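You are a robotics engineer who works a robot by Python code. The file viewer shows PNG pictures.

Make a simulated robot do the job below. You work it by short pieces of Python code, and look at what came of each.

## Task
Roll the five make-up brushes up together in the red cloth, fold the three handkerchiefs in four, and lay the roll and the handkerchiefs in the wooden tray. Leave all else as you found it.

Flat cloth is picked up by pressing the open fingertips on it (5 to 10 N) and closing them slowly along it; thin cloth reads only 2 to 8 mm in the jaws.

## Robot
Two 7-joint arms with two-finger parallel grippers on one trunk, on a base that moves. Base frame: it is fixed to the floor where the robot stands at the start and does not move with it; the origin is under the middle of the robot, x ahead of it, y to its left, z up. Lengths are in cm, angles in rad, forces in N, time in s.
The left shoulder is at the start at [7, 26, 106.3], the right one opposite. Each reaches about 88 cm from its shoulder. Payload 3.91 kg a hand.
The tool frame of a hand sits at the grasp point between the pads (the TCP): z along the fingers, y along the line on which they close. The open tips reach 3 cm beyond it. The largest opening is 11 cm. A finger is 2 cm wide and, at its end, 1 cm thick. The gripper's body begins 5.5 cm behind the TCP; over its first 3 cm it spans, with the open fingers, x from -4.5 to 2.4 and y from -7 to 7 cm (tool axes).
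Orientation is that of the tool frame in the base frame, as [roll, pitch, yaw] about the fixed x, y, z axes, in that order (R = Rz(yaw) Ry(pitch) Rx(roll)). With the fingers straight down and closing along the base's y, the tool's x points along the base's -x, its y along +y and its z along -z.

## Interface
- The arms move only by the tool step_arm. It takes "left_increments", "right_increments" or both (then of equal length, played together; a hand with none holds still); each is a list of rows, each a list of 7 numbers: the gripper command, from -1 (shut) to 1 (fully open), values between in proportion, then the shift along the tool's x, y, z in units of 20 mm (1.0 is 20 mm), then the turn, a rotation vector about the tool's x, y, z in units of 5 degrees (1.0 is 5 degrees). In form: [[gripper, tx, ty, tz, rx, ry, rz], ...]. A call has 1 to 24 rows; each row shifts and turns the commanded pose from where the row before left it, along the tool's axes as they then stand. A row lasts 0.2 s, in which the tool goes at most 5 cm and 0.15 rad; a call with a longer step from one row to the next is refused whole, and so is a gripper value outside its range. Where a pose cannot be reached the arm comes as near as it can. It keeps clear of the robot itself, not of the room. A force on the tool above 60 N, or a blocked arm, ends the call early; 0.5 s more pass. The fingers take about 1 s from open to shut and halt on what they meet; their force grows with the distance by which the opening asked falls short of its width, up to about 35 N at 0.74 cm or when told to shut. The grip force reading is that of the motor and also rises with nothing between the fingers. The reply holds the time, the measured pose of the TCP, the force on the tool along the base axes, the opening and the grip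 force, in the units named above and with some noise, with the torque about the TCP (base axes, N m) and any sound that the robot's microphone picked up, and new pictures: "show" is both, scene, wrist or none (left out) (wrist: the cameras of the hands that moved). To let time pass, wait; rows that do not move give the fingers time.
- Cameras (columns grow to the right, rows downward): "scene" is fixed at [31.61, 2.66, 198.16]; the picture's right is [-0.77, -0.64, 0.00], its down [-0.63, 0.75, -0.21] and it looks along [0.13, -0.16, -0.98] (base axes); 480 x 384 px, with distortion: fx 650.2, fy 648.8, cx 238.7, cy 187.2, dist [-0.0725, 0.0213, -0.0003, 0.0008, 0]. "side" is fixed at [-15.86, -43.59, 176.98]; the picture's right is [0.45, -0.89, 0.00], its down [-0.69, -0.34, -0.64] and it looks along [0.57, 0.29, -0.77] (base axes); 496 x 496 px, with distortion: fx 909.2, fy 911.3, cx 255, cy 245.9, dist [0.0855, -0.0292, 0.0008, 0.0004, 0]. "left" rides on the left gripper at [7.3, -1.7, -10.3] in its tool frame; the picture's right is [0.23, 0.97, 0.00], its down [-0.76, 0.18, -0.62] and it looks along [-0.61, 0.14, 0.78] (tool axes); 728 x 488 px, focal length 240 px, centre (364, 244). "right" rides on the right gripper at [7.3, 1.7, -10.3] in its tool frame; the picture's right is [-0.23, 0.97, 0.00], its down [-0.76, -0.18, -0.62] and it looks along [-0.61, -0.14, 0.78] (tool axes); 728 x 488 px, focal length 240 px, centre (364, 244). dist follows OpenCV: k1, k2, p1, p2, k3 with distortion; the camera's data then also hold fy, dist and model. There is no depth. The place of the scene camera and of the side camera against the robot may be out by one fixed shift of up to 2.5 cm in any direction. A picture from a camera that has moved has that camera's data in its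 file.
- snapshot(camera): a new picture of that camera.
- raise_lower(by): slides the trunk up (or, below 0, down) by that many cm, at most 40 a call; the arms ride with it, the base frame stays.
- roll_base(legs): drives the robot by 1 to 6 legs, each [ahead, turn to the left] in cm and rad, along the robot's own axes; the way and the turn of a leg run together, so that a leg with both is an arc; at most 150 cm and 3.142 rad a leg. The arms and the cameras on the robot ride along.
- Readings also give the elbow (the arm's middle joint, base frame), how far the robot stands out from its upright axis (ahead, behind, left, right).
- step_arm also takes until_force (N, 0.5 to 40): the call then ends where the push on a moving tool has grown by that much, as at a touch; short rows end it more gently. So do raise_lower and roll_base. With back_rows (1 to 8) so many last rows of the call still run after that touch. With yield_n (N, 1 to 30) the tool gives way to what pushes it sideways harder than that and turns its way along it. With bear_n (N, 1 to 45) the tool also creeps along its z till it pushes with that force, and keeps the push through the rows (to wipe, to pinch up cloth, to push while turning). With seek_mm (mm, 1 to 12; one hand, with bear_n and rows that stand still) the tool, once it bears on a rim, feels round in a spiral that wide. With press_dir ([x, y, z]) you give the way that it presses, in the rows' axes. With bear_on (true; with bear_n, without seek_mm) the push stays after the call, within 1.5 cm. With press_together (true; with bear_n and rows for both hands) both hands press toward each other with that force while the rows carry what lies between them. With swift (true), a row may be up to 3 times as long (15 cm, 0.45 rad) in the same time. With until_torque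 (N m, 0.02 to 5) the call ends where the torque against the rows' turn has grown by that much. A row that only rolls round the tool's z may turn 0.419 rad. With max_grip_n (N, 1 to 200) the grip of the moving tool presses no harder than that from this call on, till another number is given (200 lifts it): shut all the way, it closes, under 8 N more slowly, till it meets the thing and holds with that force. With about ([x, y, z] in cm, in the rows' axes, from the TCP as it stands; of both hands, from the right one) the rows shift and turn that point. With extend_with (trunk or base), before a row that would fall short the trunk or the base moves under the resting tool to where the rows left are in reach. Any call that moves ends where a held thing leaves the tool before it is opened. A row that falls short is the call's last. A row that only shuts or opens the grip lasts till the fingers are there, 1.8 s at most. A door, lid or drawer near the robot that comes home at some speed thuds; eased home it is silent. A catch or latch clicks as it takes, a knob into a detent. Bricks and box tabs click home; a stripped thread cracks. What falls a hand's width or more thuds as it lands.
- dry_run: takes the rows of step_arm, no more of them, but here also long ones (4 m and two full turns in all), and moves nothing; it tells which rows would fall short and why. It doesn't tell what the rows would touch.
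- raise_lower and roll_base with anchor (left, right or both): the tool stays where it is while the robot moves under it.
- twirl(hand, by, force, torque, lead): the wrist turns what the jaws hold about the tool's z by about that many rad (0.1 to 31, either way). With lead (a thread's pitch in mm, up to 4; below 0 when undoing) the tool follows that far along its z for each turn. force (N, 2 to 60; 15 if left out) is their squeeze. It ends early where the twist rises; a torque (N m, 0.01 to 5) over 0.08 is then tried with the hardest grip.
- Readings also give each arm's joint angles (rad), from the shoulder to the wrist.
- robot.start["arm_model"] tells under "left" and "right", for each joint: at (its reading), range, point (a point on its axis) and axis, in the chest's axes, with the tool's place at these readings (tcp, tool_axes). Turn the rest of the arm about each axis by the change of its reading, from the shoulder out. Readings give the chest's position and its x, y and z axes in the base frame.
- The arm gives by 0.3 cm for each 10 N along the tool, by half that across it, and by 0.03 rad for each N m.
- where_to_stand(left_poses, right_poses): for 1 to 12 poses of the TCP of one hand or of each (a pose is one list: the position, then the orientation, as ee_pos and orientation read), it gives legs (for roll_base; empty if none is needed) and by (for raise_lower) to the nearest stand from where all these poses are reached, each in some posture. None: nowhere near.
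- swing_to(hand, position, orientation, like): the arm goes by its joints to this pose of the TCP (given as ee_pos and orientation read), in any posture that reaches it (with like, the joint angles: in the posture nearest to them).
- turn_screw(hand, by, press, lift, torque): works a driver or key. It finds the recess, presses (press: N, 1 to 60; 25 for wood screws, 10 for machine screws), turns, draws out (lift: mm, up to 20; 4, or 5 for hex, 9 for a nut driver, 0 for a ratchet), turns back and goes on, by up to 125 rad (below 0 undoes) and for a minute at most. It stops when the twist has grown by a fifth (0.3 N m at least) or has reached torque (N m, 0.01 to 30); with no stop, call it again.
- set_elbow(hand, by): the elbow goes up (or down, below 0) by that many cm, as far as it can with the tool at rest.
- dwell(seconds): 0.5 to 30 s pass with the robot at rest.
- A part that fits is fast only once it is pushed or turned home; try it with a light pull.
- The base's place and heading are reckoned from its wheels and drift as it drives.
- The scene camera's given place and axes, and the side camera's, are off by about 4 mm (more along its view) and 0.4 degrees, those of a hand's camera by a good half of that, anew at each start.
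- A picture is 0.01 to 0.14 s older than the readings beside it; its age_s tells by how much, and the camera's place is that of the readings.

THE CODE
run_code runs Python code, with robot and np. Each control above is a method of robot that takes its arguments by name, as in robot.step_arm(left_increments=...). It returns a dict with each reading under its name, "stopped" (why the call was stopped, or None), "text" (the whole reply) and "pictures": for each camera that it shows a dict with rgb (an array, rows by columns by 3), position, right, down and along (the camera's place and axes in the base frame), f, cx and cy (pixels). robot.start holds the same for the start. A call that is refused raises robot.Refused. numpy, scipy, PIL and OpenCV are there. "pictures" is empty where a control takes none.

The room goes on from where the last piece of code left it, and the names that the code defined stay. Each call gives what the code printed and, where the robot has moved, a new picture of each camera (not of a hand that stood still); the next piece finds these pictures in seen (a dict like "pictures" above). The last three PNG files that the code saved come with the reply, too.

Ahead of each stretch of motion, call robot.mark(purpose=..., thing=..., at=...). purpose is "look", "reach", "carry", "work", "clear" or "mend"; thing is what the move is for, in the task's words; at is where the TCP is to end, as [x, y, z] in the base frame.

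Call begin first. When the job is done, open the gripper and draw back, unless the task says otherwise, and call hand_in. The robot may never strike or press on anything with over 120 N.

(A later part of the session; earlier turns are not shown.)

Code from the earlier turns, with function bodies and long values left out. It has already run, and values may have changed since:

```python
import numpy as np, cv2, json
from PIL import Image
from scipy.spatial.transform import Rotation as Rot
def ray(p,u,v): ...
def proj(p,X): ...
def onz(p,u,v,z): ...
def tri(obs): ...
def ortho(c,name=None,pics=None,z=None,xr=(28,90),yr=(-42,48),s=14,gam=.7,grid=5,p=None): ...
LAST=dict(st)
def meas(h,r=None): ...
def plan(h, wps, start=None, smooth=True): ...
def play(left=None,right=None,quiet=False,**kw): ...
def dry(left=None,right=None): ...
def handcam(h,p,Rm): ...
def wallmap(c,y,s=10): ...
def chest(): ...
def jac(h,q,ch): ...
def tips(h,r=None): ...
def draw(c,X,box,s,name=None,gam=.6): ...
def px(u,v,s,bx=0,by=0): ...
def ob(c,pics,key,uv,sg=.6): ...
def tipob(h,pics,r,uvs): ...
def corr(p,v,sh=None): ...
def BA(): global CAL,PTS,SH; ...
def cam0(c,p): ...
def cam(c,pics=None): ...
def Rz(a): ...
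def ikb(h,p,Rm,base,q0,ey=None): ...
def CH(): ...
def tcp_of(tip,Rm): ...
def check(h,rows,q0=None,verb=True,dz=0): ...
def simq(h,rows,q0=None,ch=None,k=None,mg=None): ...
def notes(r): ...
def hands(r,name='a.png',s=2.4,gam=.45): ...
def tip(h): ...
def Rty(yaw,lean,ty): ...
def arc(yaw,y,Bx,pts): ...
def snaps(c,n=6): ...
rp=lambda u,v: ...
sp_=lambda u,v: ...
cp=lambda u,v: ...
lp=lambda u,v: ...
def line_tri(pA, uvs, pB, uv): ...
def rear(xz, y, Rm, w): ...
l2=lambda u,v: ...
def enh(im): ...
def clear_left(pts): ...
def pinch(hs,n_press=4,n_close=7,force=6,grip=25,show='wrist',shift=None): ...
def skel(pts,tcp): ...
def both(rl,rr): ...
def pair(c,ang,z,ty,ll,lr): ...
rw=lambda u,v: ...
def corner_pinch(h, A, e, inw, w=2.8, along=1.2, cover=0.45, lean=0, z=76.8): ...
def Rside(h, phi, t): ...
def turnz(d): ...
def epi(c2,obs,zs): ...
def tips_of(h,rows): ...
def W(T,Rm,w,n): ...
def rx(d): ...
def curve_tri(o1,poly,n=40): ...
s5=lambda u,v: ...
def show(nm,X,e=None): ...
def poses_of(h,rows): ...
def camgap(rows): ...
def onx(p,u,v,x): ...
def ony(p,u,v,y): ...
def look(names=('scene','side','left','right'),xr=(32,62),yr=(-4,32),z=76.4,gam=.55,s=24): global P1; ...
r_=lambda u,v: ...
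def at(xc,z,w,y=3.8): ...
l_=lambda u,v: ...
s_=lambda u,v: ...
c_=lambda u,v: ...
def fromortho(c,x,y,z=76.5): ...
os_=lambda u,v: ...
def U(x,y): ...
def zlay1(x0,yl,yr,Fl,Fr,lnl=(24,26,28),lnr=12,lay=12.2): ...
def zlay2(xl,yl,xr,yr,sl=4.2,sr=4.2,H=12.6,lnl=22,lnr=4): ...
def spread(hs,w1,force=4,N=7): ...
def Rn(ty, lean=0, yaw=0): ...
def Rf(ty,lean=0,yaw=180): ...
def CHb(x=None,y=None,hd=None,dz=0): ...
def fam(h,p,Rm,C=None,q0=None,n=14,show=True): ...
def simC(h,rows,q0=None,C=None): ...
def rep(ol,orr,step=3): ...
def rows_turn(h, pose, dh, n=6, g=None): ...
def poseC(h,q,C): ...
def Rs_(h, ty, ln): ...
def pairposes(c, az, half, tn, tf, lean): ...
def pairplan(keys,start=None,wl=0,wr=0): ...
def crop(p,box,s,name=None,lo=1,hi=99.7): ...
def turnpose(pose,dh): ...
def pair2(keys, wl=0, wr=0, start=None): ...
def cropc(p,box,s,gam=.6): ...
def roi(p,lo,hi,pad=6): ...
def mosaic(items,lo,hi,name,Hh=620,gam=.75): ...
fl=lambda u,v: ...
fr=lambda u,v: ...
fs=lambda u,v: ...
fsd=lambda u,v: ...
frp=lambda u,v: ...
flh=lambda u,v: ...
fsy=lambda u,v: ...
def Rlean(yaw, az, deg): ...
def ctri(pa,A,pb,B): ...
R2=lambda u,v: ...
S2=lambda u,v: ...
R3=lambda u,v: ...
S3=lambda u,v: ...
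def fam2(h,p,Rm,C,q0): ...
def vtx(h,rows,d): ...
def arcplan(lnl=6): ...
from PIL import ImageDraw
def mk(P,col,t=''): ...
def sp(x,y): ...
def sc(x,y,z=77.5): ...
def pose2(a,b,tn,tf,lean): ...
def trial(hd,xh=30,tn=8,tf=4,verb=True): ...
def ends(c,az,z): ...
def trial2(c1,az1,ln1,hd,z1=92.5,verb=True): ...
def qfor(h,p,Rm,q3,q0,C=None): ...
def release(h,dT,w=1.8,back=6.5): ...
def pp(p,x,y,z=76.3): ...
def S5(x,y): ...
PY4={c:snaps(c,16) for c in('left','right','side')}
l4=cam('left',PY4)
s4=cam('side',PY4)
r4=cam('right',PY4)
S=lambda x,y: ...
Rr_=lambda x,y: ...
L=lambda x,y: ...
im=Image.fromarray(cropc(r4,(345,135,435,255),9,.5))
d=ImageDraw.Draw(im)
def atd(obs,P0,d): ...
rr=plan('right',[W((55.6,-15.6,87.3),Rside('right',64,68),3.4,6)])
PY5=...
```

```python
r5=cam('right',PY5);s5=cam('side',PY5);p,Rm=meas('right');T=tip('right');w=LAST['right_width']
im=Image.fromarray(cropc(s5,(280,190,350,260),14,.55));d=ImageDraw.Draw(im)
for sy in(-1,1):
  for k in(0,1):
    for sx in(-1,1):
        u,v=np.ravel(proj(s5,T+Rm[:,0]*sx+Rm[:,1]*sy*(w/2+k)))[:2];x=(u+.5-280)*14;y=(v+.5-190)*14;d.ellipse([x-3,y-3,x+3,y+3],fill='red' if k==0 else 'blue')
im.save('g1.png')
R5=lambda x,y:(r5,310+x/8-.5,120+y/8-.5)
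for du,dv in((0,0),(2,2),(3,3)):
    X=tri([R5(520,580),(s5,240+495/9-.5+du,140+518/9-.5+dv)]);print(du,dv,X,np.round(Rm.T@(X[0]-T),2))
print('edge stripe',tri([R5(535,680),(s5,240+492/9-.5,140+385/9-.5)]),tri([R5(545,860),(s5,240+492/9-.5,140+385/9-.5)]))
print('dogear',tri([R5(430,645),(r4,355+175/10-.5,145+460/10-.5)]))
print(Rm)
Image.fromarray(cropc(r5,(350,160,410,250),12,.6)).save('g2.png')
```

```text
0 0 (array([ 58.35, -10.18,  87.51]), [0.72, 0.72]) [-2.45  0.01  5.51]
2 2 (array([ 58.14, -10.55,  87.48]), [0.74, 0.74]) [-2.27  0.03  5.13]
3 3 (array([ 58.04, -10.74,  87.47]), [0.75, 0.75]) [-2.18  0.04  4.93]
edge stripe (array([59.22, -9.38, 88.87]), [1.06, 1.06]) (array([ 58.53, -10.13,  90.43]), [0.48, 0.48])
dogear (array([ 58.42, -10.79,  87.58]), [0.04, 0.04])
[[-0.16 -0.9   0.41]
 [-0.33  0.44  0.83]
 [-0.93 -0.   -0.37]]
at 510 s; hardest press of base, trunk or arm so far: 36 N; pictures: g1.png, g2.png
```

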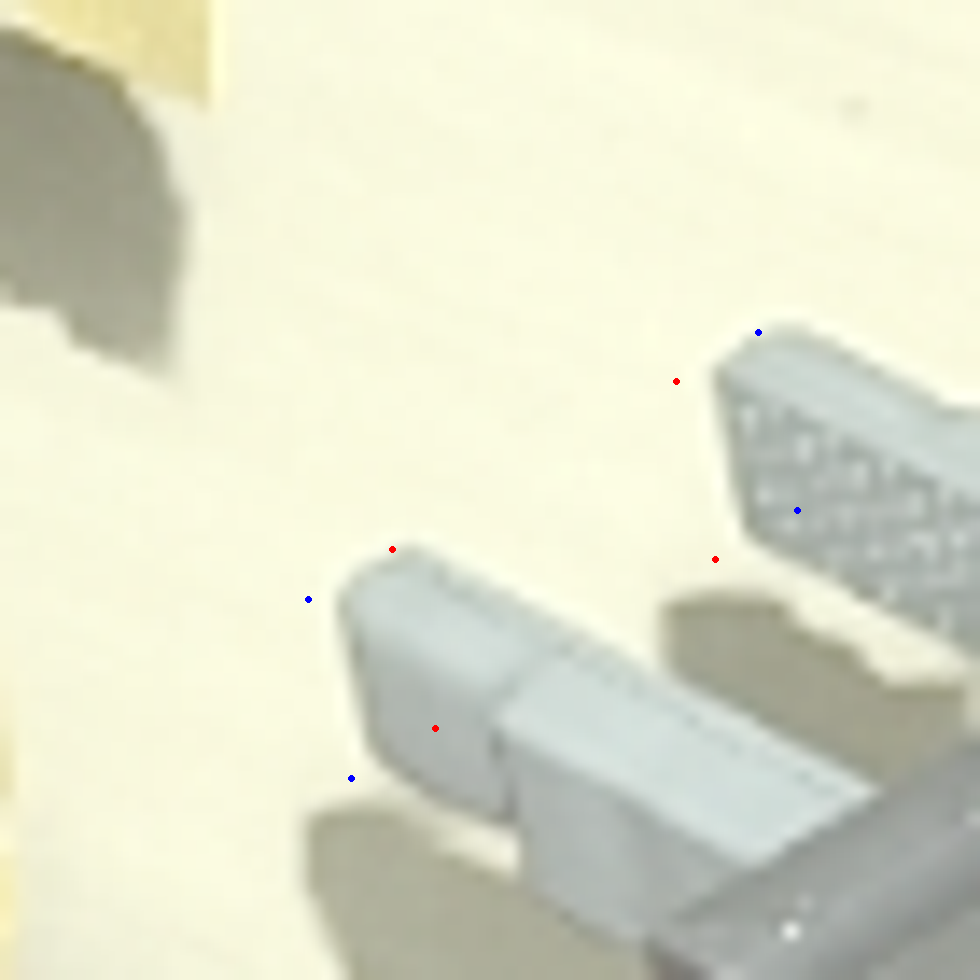

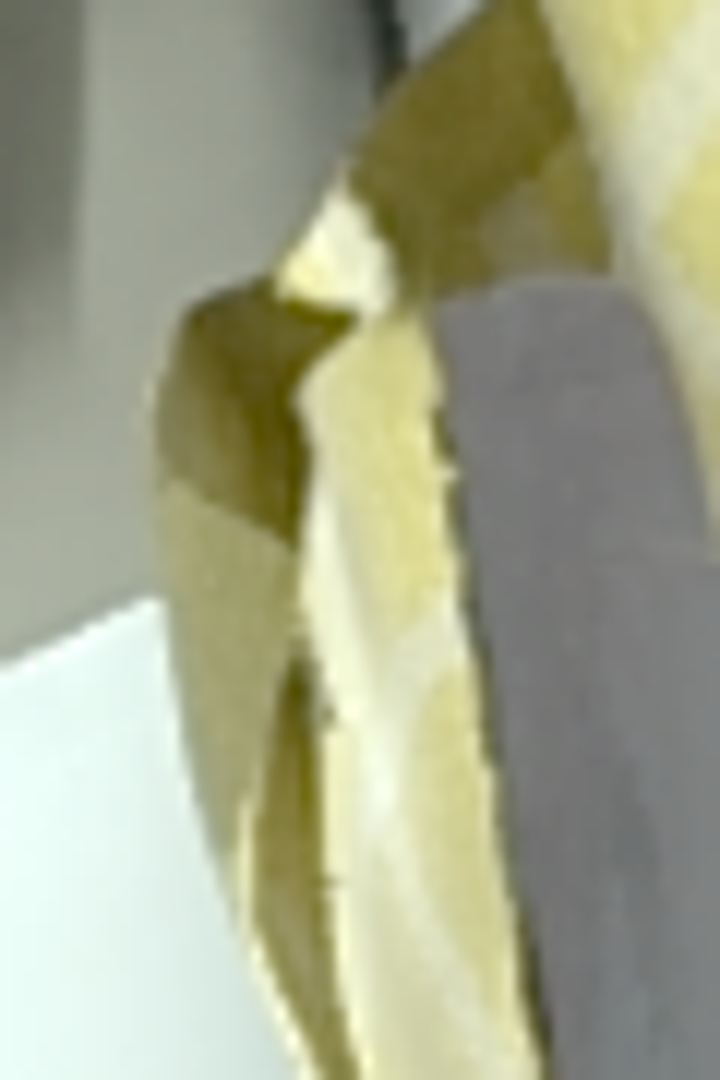

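```python
S9=lambda x,y:(s5,240+x/9-.5-2.5,140+y/9-.5+1.1)
box=(350,160,410,260);sc_=11
im=Image.fromarray(cropc(r5,box,sc_,.6));d=ImageDraw.Draw(im)
for nm,pt,col in(('K',S9(495,518),'red'),('e',S9(492,385),'blue'),('b',S9(372,465),'green'),('x',S9(345,322),'purple')):
    for z in np.arange(86,95,1.):
        P=np.array(onz(*pt,z));u,v=np.ravel(proj(r5,P))[:2];x=(u+.5-box[0])*sc_;y=(v+.5-box[1])*sc_;d.ellipse([x-3,y-3,x+3,y+3],fill=col);d.text((x+4,y),nm+'%d'%z,fill=col)
    print(nm,[np.round(onz(*pt,z),2).tolist() for z in(88,89,90,91,92)])
im.save('g1.png')
```

```text
K [[58.42, -10.37, 88.0], [57.58, -10.74, 89.0], [56.73, -11.1, 90.0], [55.88, -11.47, 91.0], [55.03, -11.84, 92.0]]
e [[60.85, -9.18, 88.0], [59.98, -9.56, 89.0], [59.1, -9.94, 90.0], [58.23, -10.32, 91.0], [57.35, -10.7, 92.0]]
b [[58.58, -8.28, 88.0], [57.73, -8.67, 89.0], [56.88, -9.06, 90.0], [56.03, -9.45, 91.0], [55.18, -9.84, 92.0]]
x [[61.06, -6.64, 88.0], [60.18, -7.05, 89.0], [59.3, -7.46, 90.0], [58.42, -7.86, 91.0], [57.55, -8.27, 92.0]]
at 510 s; hardest press of base, trunk or arm so far: 36 N; pictures: g1.png
```

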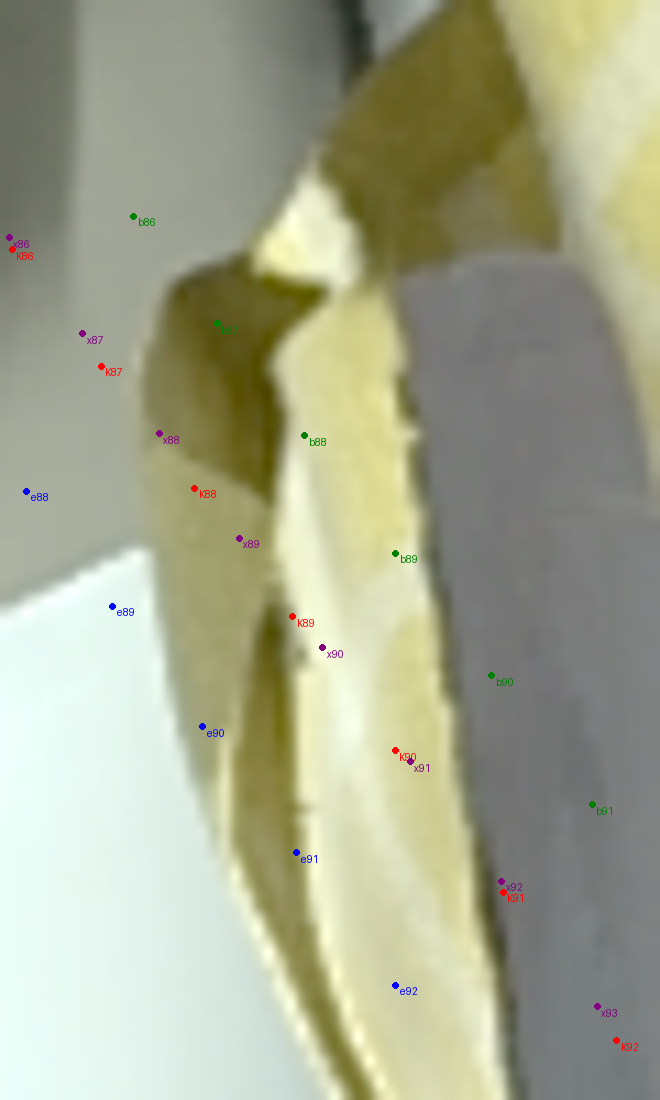

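```python
K=np.array([57.62,-10.72,88.95]);Rk=Rside('right',65,68)
print(np.round(Rm.T@(K-T),2))
wk=2.6
Tf=K+1.7*Rk[:,2]-0.3*Rk[:,0]+(wk/2-0.22)*Rk[:,1]
rr=plan('right',[W(Tf-2.6*Rk[:,2],Rk,wk,6)])
if both(None,rr):
    r=play(None,rr,show='none');p,Rm=meas('right');T=tip('right');print(T,np.round(Rm.T@(K-T),2))
    PY5={c:snaps(c,14) for c in('right','side')};r5=cam('right',PY5)
    box=(315,150,415,270);sc_=9
    im=Image.fromarray(cropc(r5,box,sc_,.55));d=ImageDraw.Draw(im)
    def mk(P,col,t=''):
        u,v=np.ravel(proj(r5,P))[:2];x=(u+.5-box[0])*sc_;y=(v+.5-box[1])*sc_;d.ellipse([x-3,y-3,x+3,y+3],fill=col);d.text((x+4,y),t,fill=col)
    mk(K,'red','K');w=LAST['right_width']
    for k in(0,1):
        for sx in(-1,1):
            mk(T+Rm[:,0]*sx-Rm[:,1]*(w/2+k),'blue');mk(T+Rm[:,2]*0.9+Rm[:,0]*sx-Rm[:,1]*(w/2+k),'green')
    im.save('g1.png')
```

```text
[-3.5   0.42  4.23]
right: end elbow [ 41.12 -58.89 104.26] q [ 1.77  0.75 -1.79  2.17 -0.28 -0.28  1.77] err 0.00 elbow ymax/xmax -58.9/41.1
arm-arm min 29.0 end 29.0
dry: every row is in reach
right pos [ 55.05 -13.42  90.78] F [ 0.  -0.1  0.7] w 2.71 gf 0.0 elb [ 41.1 -58.9 104.4] q [ 1.77  0.75 -1.79  2.17 -0.27 -0.28  1.77]
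[ 56.22 -10.89  89.66] [ 0.37 -1.2   0.96]
at 512 s; hardest press of base, trunk or arm so far: 36 N; pictures: scene, right, side, g1.png
```

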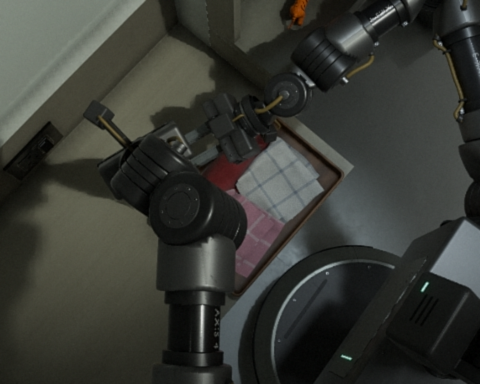

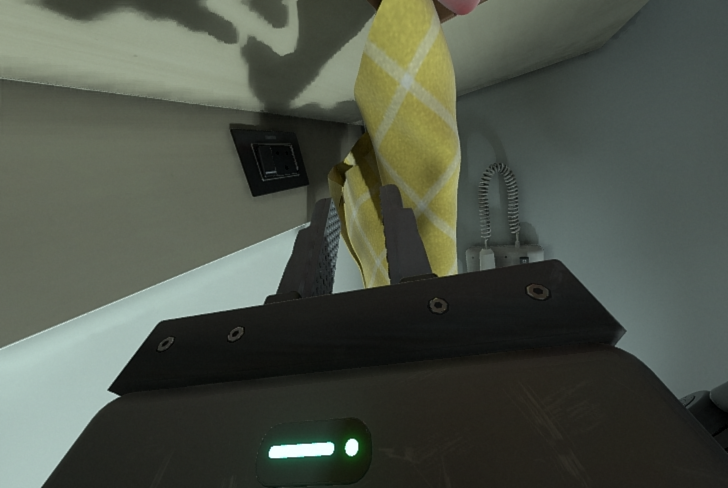

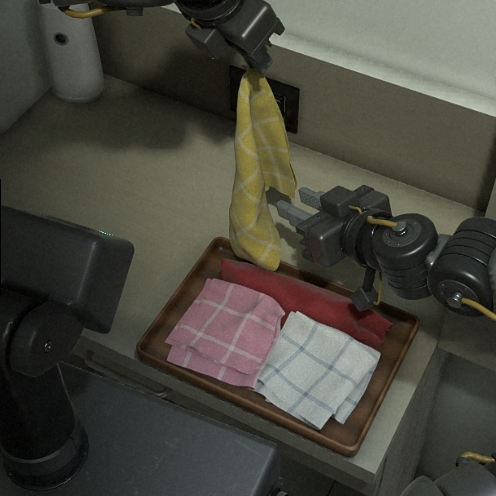

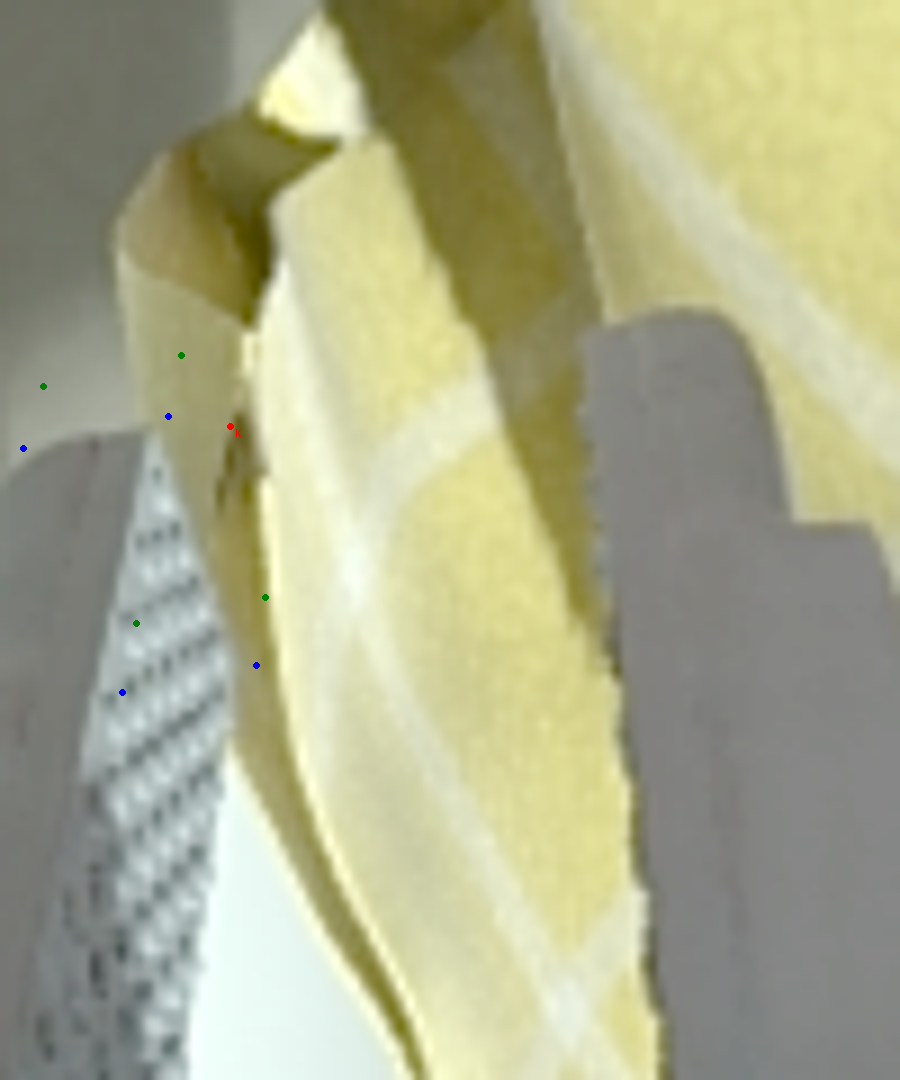

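```python
p,Rm=meas('right');T=tip('right')
R2=Rm@Rot.from_euler('z',8,degrees=True).as_matrix()
F0=T-Rm[:,1]*1.35   # inner face of the far finger
T1=F0+Rm[:,1]*0.13+R2[:,1]*1.35
rr=plan('right',[W(T1+0.4*R2[:,2],R2,None,2),W(T1+2.8*R2[:,2],R2,None,6)])
r=play(None,rr,show='none');print(tip('right'))
PY5={c:snaps(c,14) for c in('right','side')};r5=cam('right',PY5)
Image.fromarray(cropc(r5,(305,140,415,280),8,.55)).save('g1.png')
Image.fromarray(cropc(cam('side',PY5),(250,150,330,235),12,.55)).save('g2.png')
```

```text
right pos [ 56.09 -10.89  89.89] F [ 0.2 -0.3  0.5] w 2.57 gf 0.0 elb [ 42.7 -56.4 104. ] q [ 1.75  0.67 -1.8   2.11 -0.26 -0.3   1.91]
[57.25 -8.37 88.75]
at 515 s; hardest press of base, trunk or arm so far: 36 N; pictures: scene, right, side, g1.png, g2.png
```

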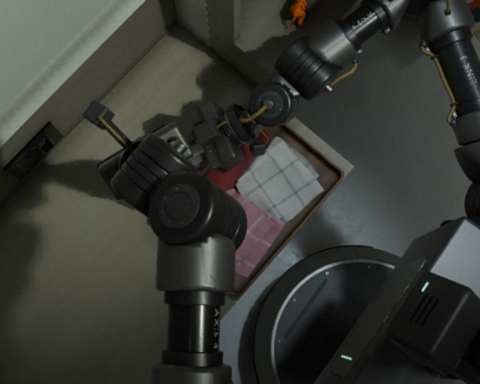

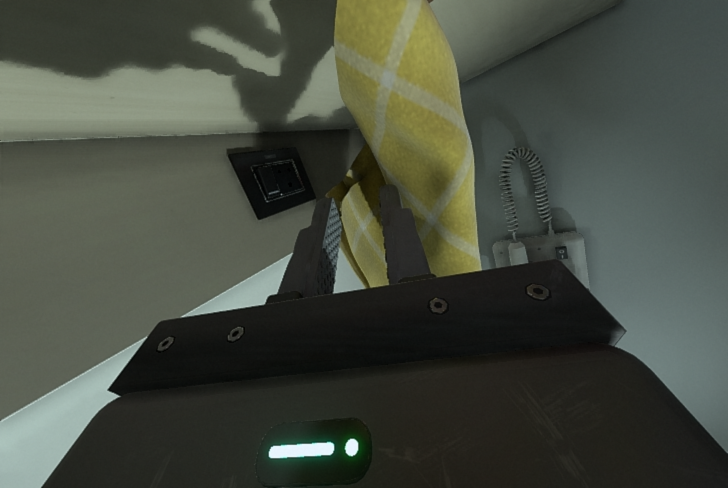

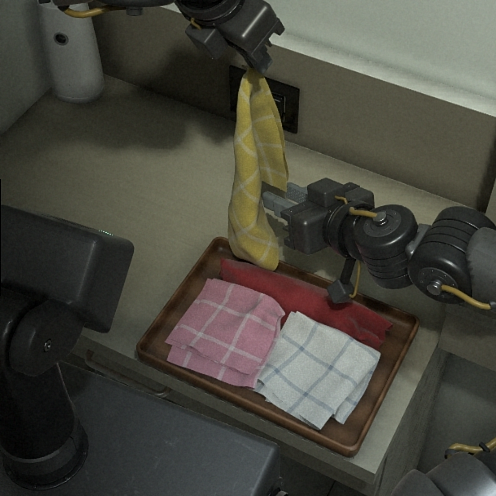

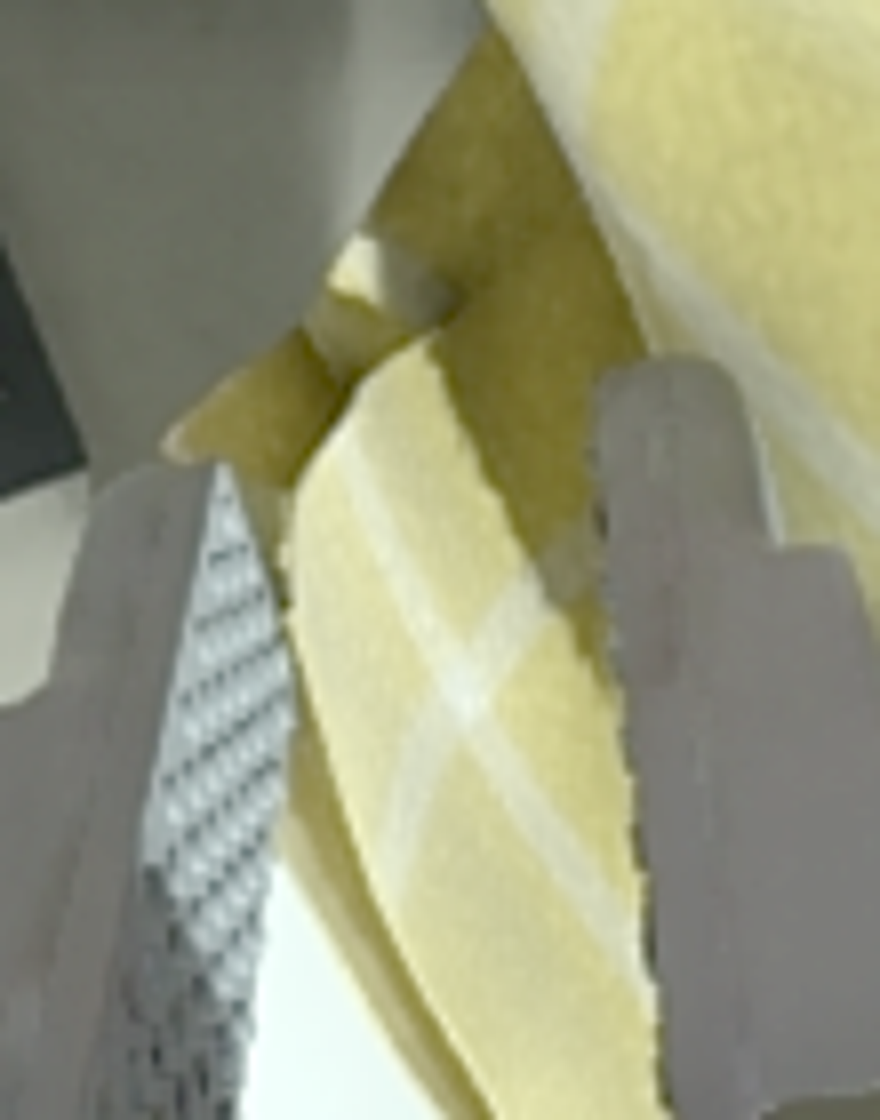

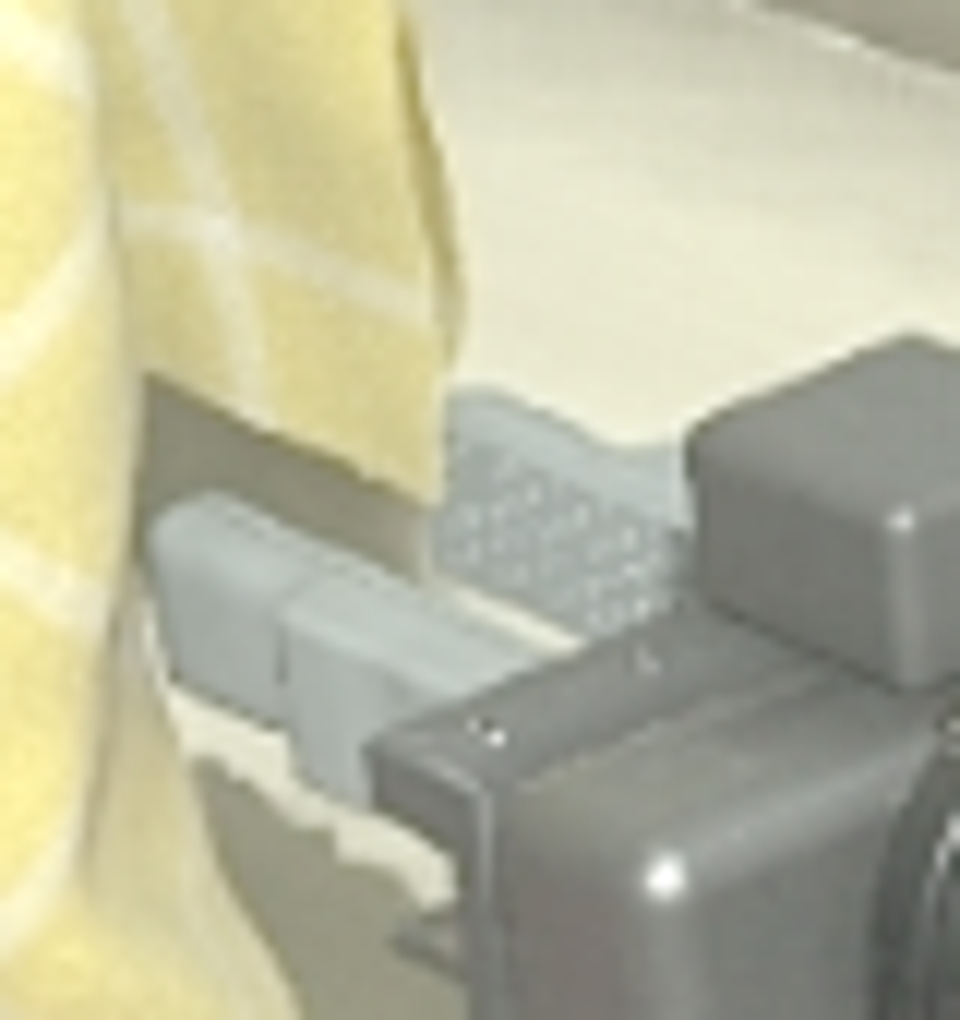

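```python
p,Rm=meas('right');T=tip('right')
rr=plan('right',[W(T-1.1*Rm[:,1]+0.3*Rm[:,2],Rm,3.4,6)])
r=play(None,rr,show='none');print(tip('right'))
PY5={c:snaps(c,14) for c in('right','side')};r5=cam('right',PY5)
Image.fromarray(cropc(r5,(305,140,415,280),8,.55)).save('g1.png')
Image.fromarray(cropc(cam('side',PY5),(250,150,330,235),12,.55)).save('g2.png')
```

```text
right pos [ 57.14 -11.18  89.68] F [ 0.1 -0.1  0.7] w 3.3 gf 0.1 elb [ 42.7 -56.5 103.7] q [ 1.74  0.68 -1.79  2.07 -0.26 -0.27  1.89]
[58.31 -8.66 88.54]
at 518 s; hardest press of base, trunk or arm so far: 36 N; pictures: scene, right, side, g1.png, g2.png
```

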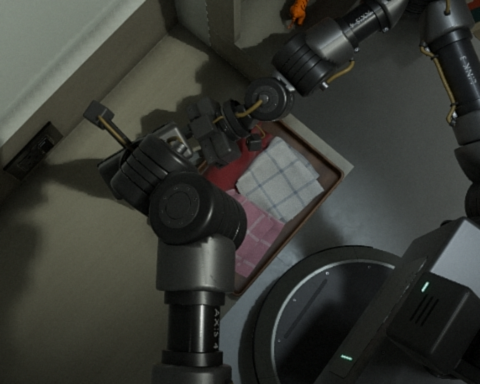

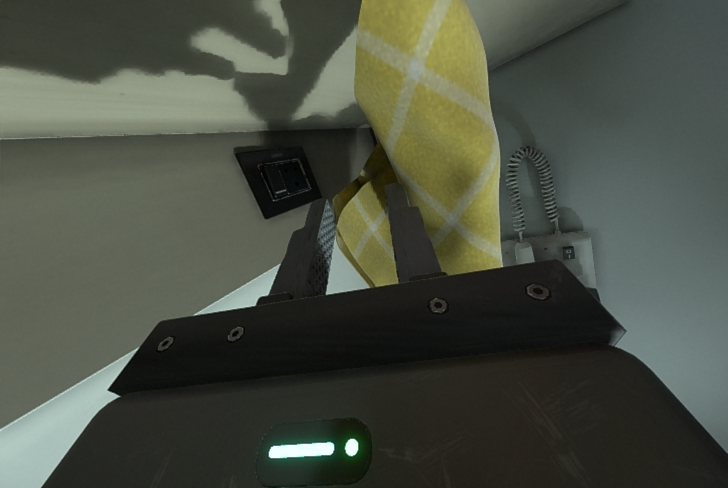

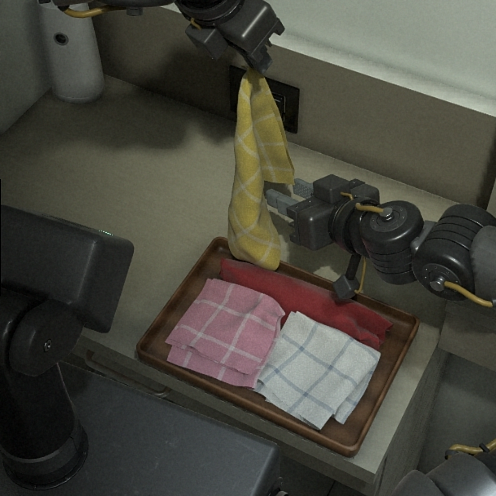

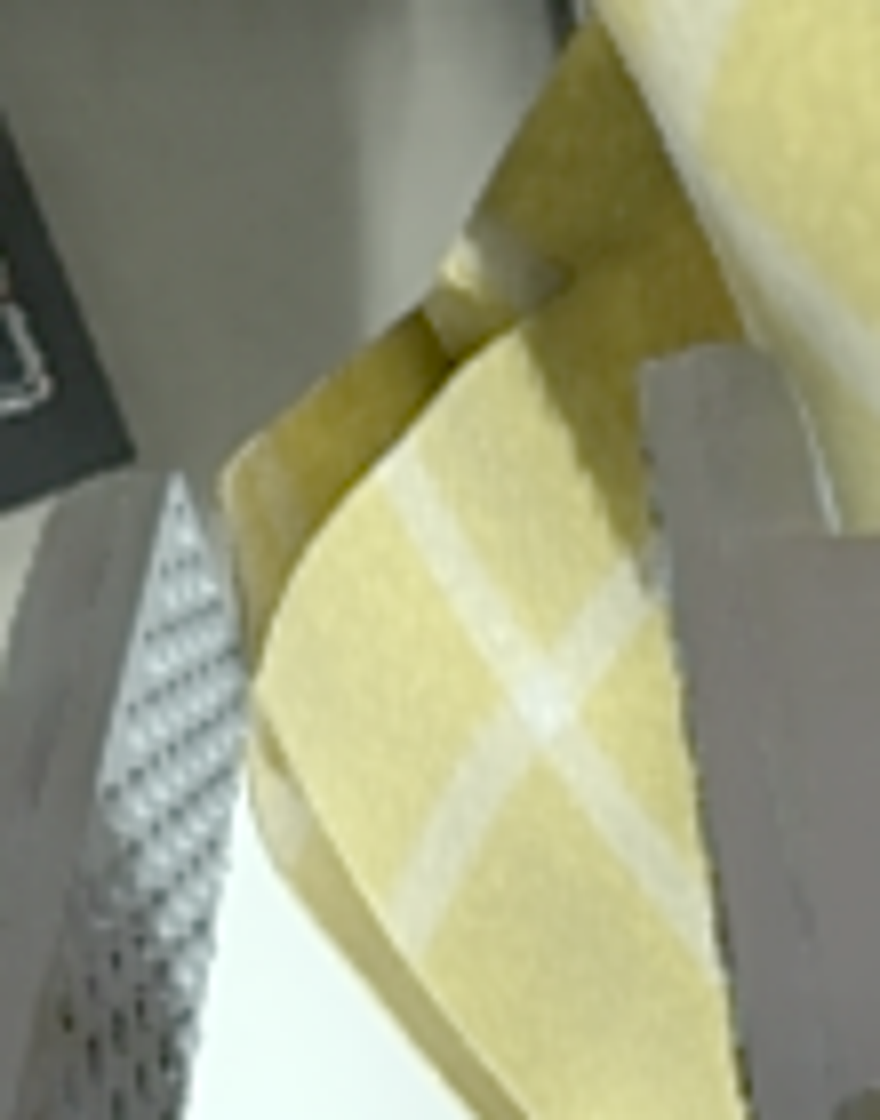

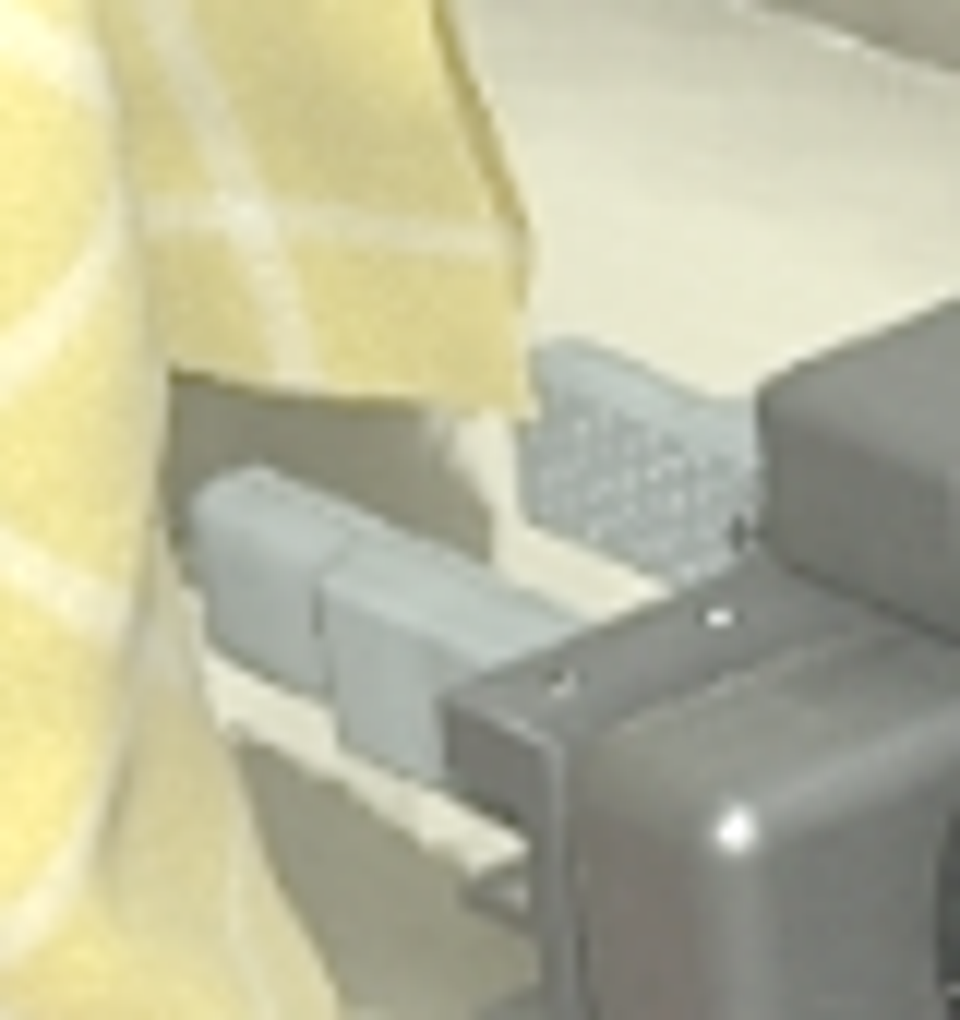

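```python
robot.mark(purpose='mend',thing='yellow handkerchief',at=[57.3,-12.5,88.0])
C1=np.array([58.55,-10.9,87.4]);Rk=Rside('right',62,68)
Tpre=C1-1.3*Rk[:,2]+0.55*Rk[:,0]
rr=plan('right',[W(tip('right')-3.2*Rk[:,2]+[-0.3,0,-0.2],Rk,3.2,5),W(Tpre,Rk,3.0,4)])
if both(None,rr):
    r=play(None,rr,show='none');print(tip('right'))
    PY6={c:snaps(c,14) for c in('right','side','left')};r6=cam('right',PY6)
    Image.fromarray(cropc(r6,(305,140,415,280),8,.55)).save('g1.png')
    Image.fromarray(cropc(cam('side',PY6),(250,150,330,235),12,.55)).save('g2.png')
    Image.fromarray(ortho('left',None,PY6,z=87.5,xr=(52,66),yr=(-16,0),s=55,grid=1,gam=.55)).save('g3.png')
```

```text
right: end elbow [ 40.96 -59.37 102.79] q [ 1.72  0.77 -1.82  2.14 -0.23 -0.32  1.72] err 0.00 elbow ymax/xmax -56.6/42.6
arm-arm min 28.9 end 31.5
dry: every row is in reach
right pos [ 56.66 -14.62  88.46] F [-0.1 -0.1  0.8] w 3.0 gf 0.0 elb [ 41.  -59.4 102.4] q [ 1.71  0.77 -1.8   2.14 -0.24 -0.32  1.71]
[ 57.97 -12.16  87.35]
at 520 s; hardest press of base, trunk or arm so far: 36 N; pictures: scene, right, side, g1.png, g2.png, g3.png
```

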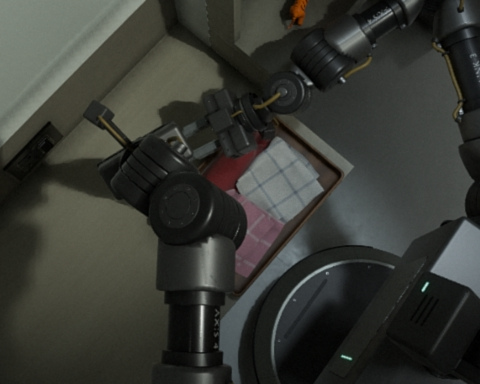

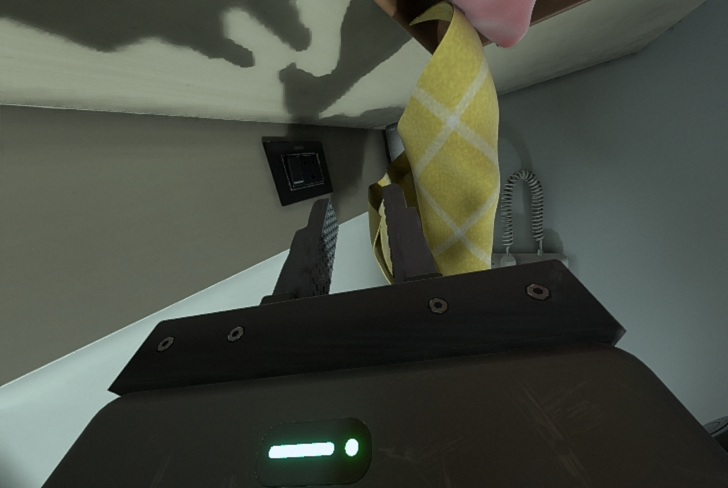

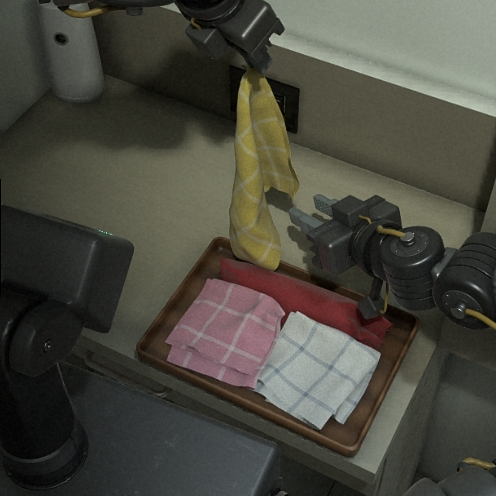

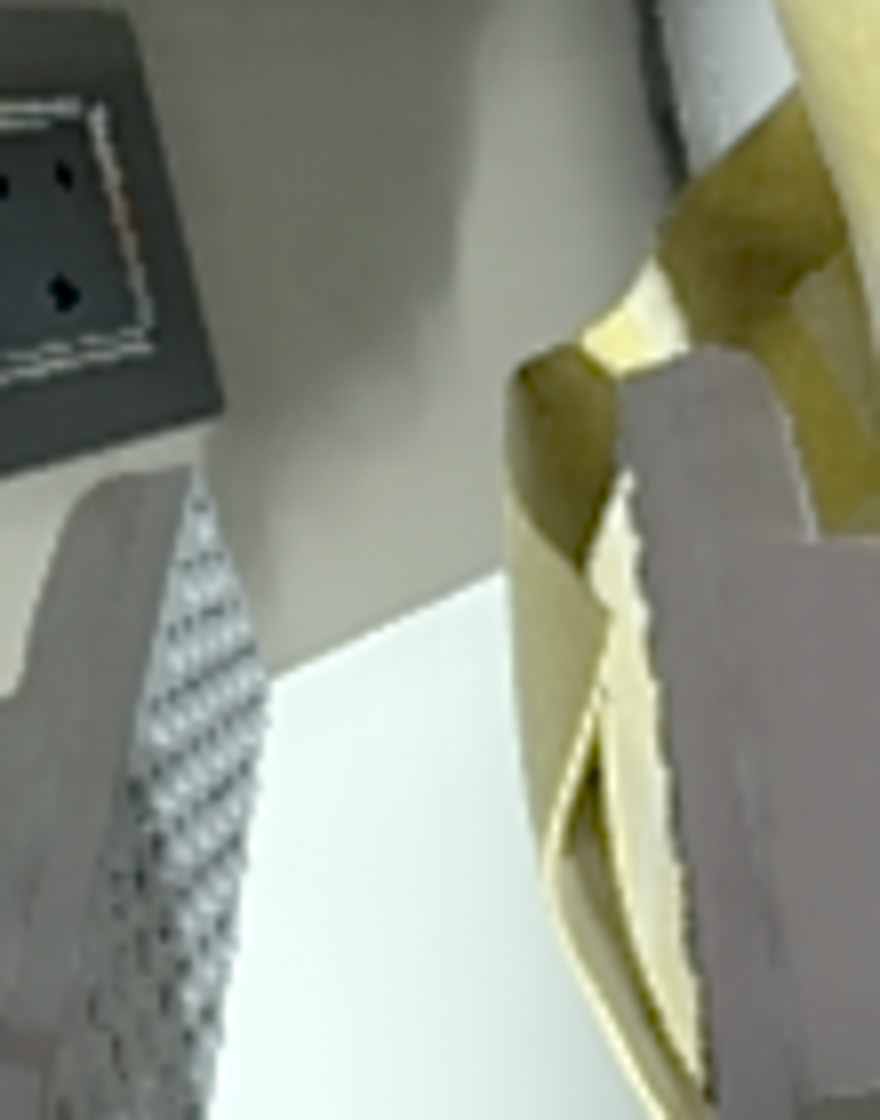

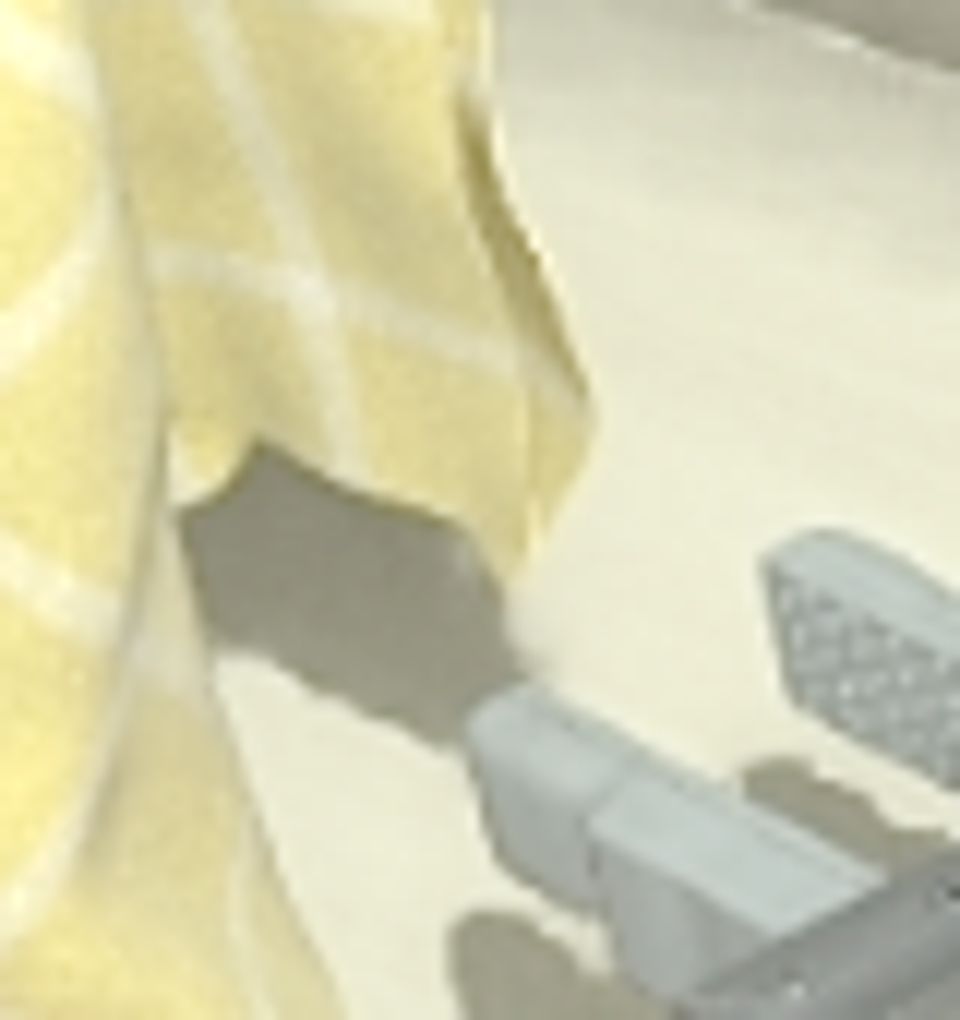

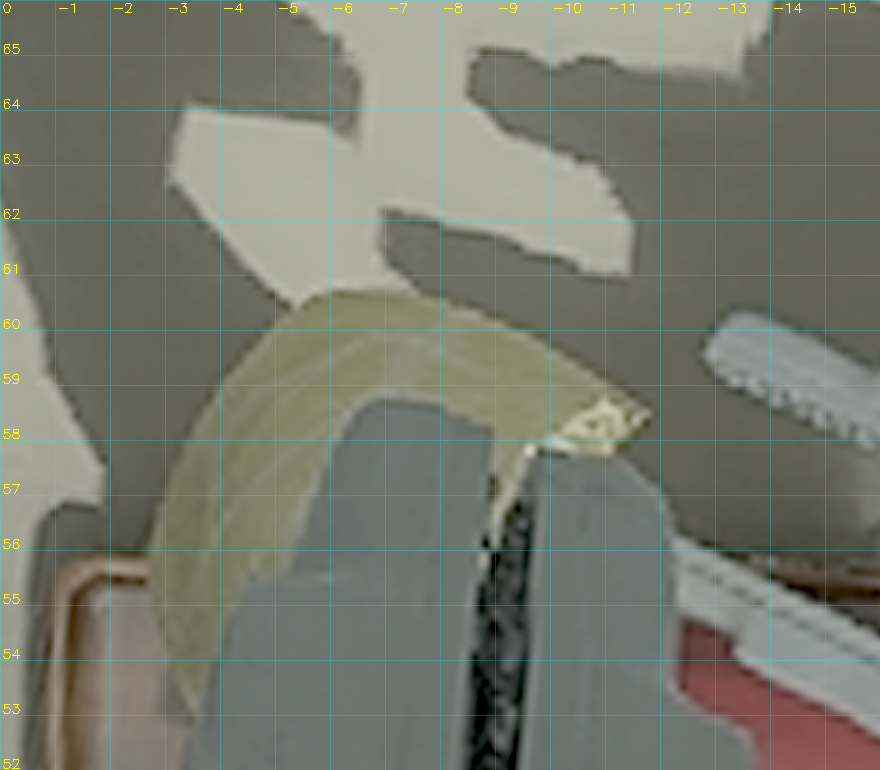

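```python
s6=cam('side',PY6);l6=cam('left',PY6);p,Rm=meas('right');T=tip('right')
R6=lambda x,y:(r6,305+x/8-.5,140+y/8-.5);S6=lambda x,y:(s6,250+x/12-.5-2.5,150+y/12-.5+1.1)
def tl(X): return np.round(Rm.T@(np.array(X)-T),2)
for nm,a,b in(('tip',S6(522,590),R6(605,610)),('B1',S6(595,415),R6(545,870))):
    X=tri([a,b]);print(nm,X,tl(X[0]))
def ppz(p,x,y,z): return (p,)+tuple(np.ravel(proj(p,np.array([x,y,z],float)))[:2])
poly=[ppz(l6,x,y,87.5) for x,y in((57.8,-11.1),(58.5,-11.8),(58.9,-11.2),(60,-9.4),(60.6,-7.6),(60.75,-6.3),(60.3,-5.2))]
for q in((560,560),(510,490),(507,420),(518,375),(585,342),(655,260)):
    X=curve_tri(R6(*q),poly);print(q,X,tl(X[0]))
polyA=[R6(*q) for q in((590,580),(610,520),(630,480),(680,400))]
for q in((460,525),(355,485),(262,440)):
    X=curve_tri(S6(*q),polyA);print('A',q,X,tl(X[0]))
```

```text
tip (array([ 57.67, -10.48,  88.47]), [0.0, 0.0]) [-1.55  1.05  0.83]
B1 (array([ 58.54, -10.89,  90.62]), [0.01, 0.01]) [-3.56  0.08  0.07]
(560, 560) (array([60.64, -6.35, 88.74]), np.float64(0.0)) [-3.67  0.36  5.41]
(510, 490) (array([ 57.87, -11.21,  87.28]), np.float64(0.0)) [-0.24  0.53  0.76]
(507, 420) (array([60.73, -6.69, 87.14]), np.float64(0.0)) [-2.09  0.13  5.76]
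(518, 375) (array([60.76, -6.25, 86.73]), np.float64(0.0)) [-1.86  0.31  6.29]
(585, 342) (array([60.4 , -5.34, 86.57]), np.float64(0.0)) [-1.95  1.06  6.94]
(655, 260) (array([60.02, -5.04, 85.92]), np.float64(0.42)) [-1.38  1.53  7.26]
A (460, 525) (array([58.38, -9.4 , 88.33]), np.float64(0.0)) [-1.9   0.93  2.08]
A (355, 485) (array([58.78, -7.92, 87.89]), np.float64(0.0)) [-2.04  1.27  3.63]
A (262, 440) (array([59.14, -6.59, 87.66]), np.float64(0.0)) [-2.33  1.58  4.96]
at 520 s; hardest press of base, trunk or arm so far: 36 N; pictures: none, as the robot has not moved
```

```python
rr=plan('right',[W(T+3.0*Rm[:,2]+0.4*Rm[:,1],Rm,2.6,4),W(T+3.0*Rm[:,2]+0.4*Rm[:,1],Rm,0,5)])+[[-1,0,0,0,0,0,0]]*2
r=play(None,rr,max_grip_n=30,show='none');print(tip('right'))
PY6={c:snaps(c,12) for c in('right','side')};r6=cam('right',PY6)
Image.fromarray(cropc(r6,(305,140,415,280),8,.55)).save('g1.png')
Image.fromarray(cropc(cam('side',PY6),(250,150,330,235),12,.55)).save('g2.png')
```

```text
right pos [ 57.56 -12.03  87.39] F [ 0.  -0.1  0.4] w 0.0 gf 7.8 elb [ 42.7 -56.9 102. ] q [ 1.69  0.69 -1.82  2.09 -0.21 -0.35  1.71]
[58.87 -9.57 86.28]
at 523 s; hardest press of base, trunk or arm so far: 36 N; pictures: scene, right, side, g1.png, g2.png
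```

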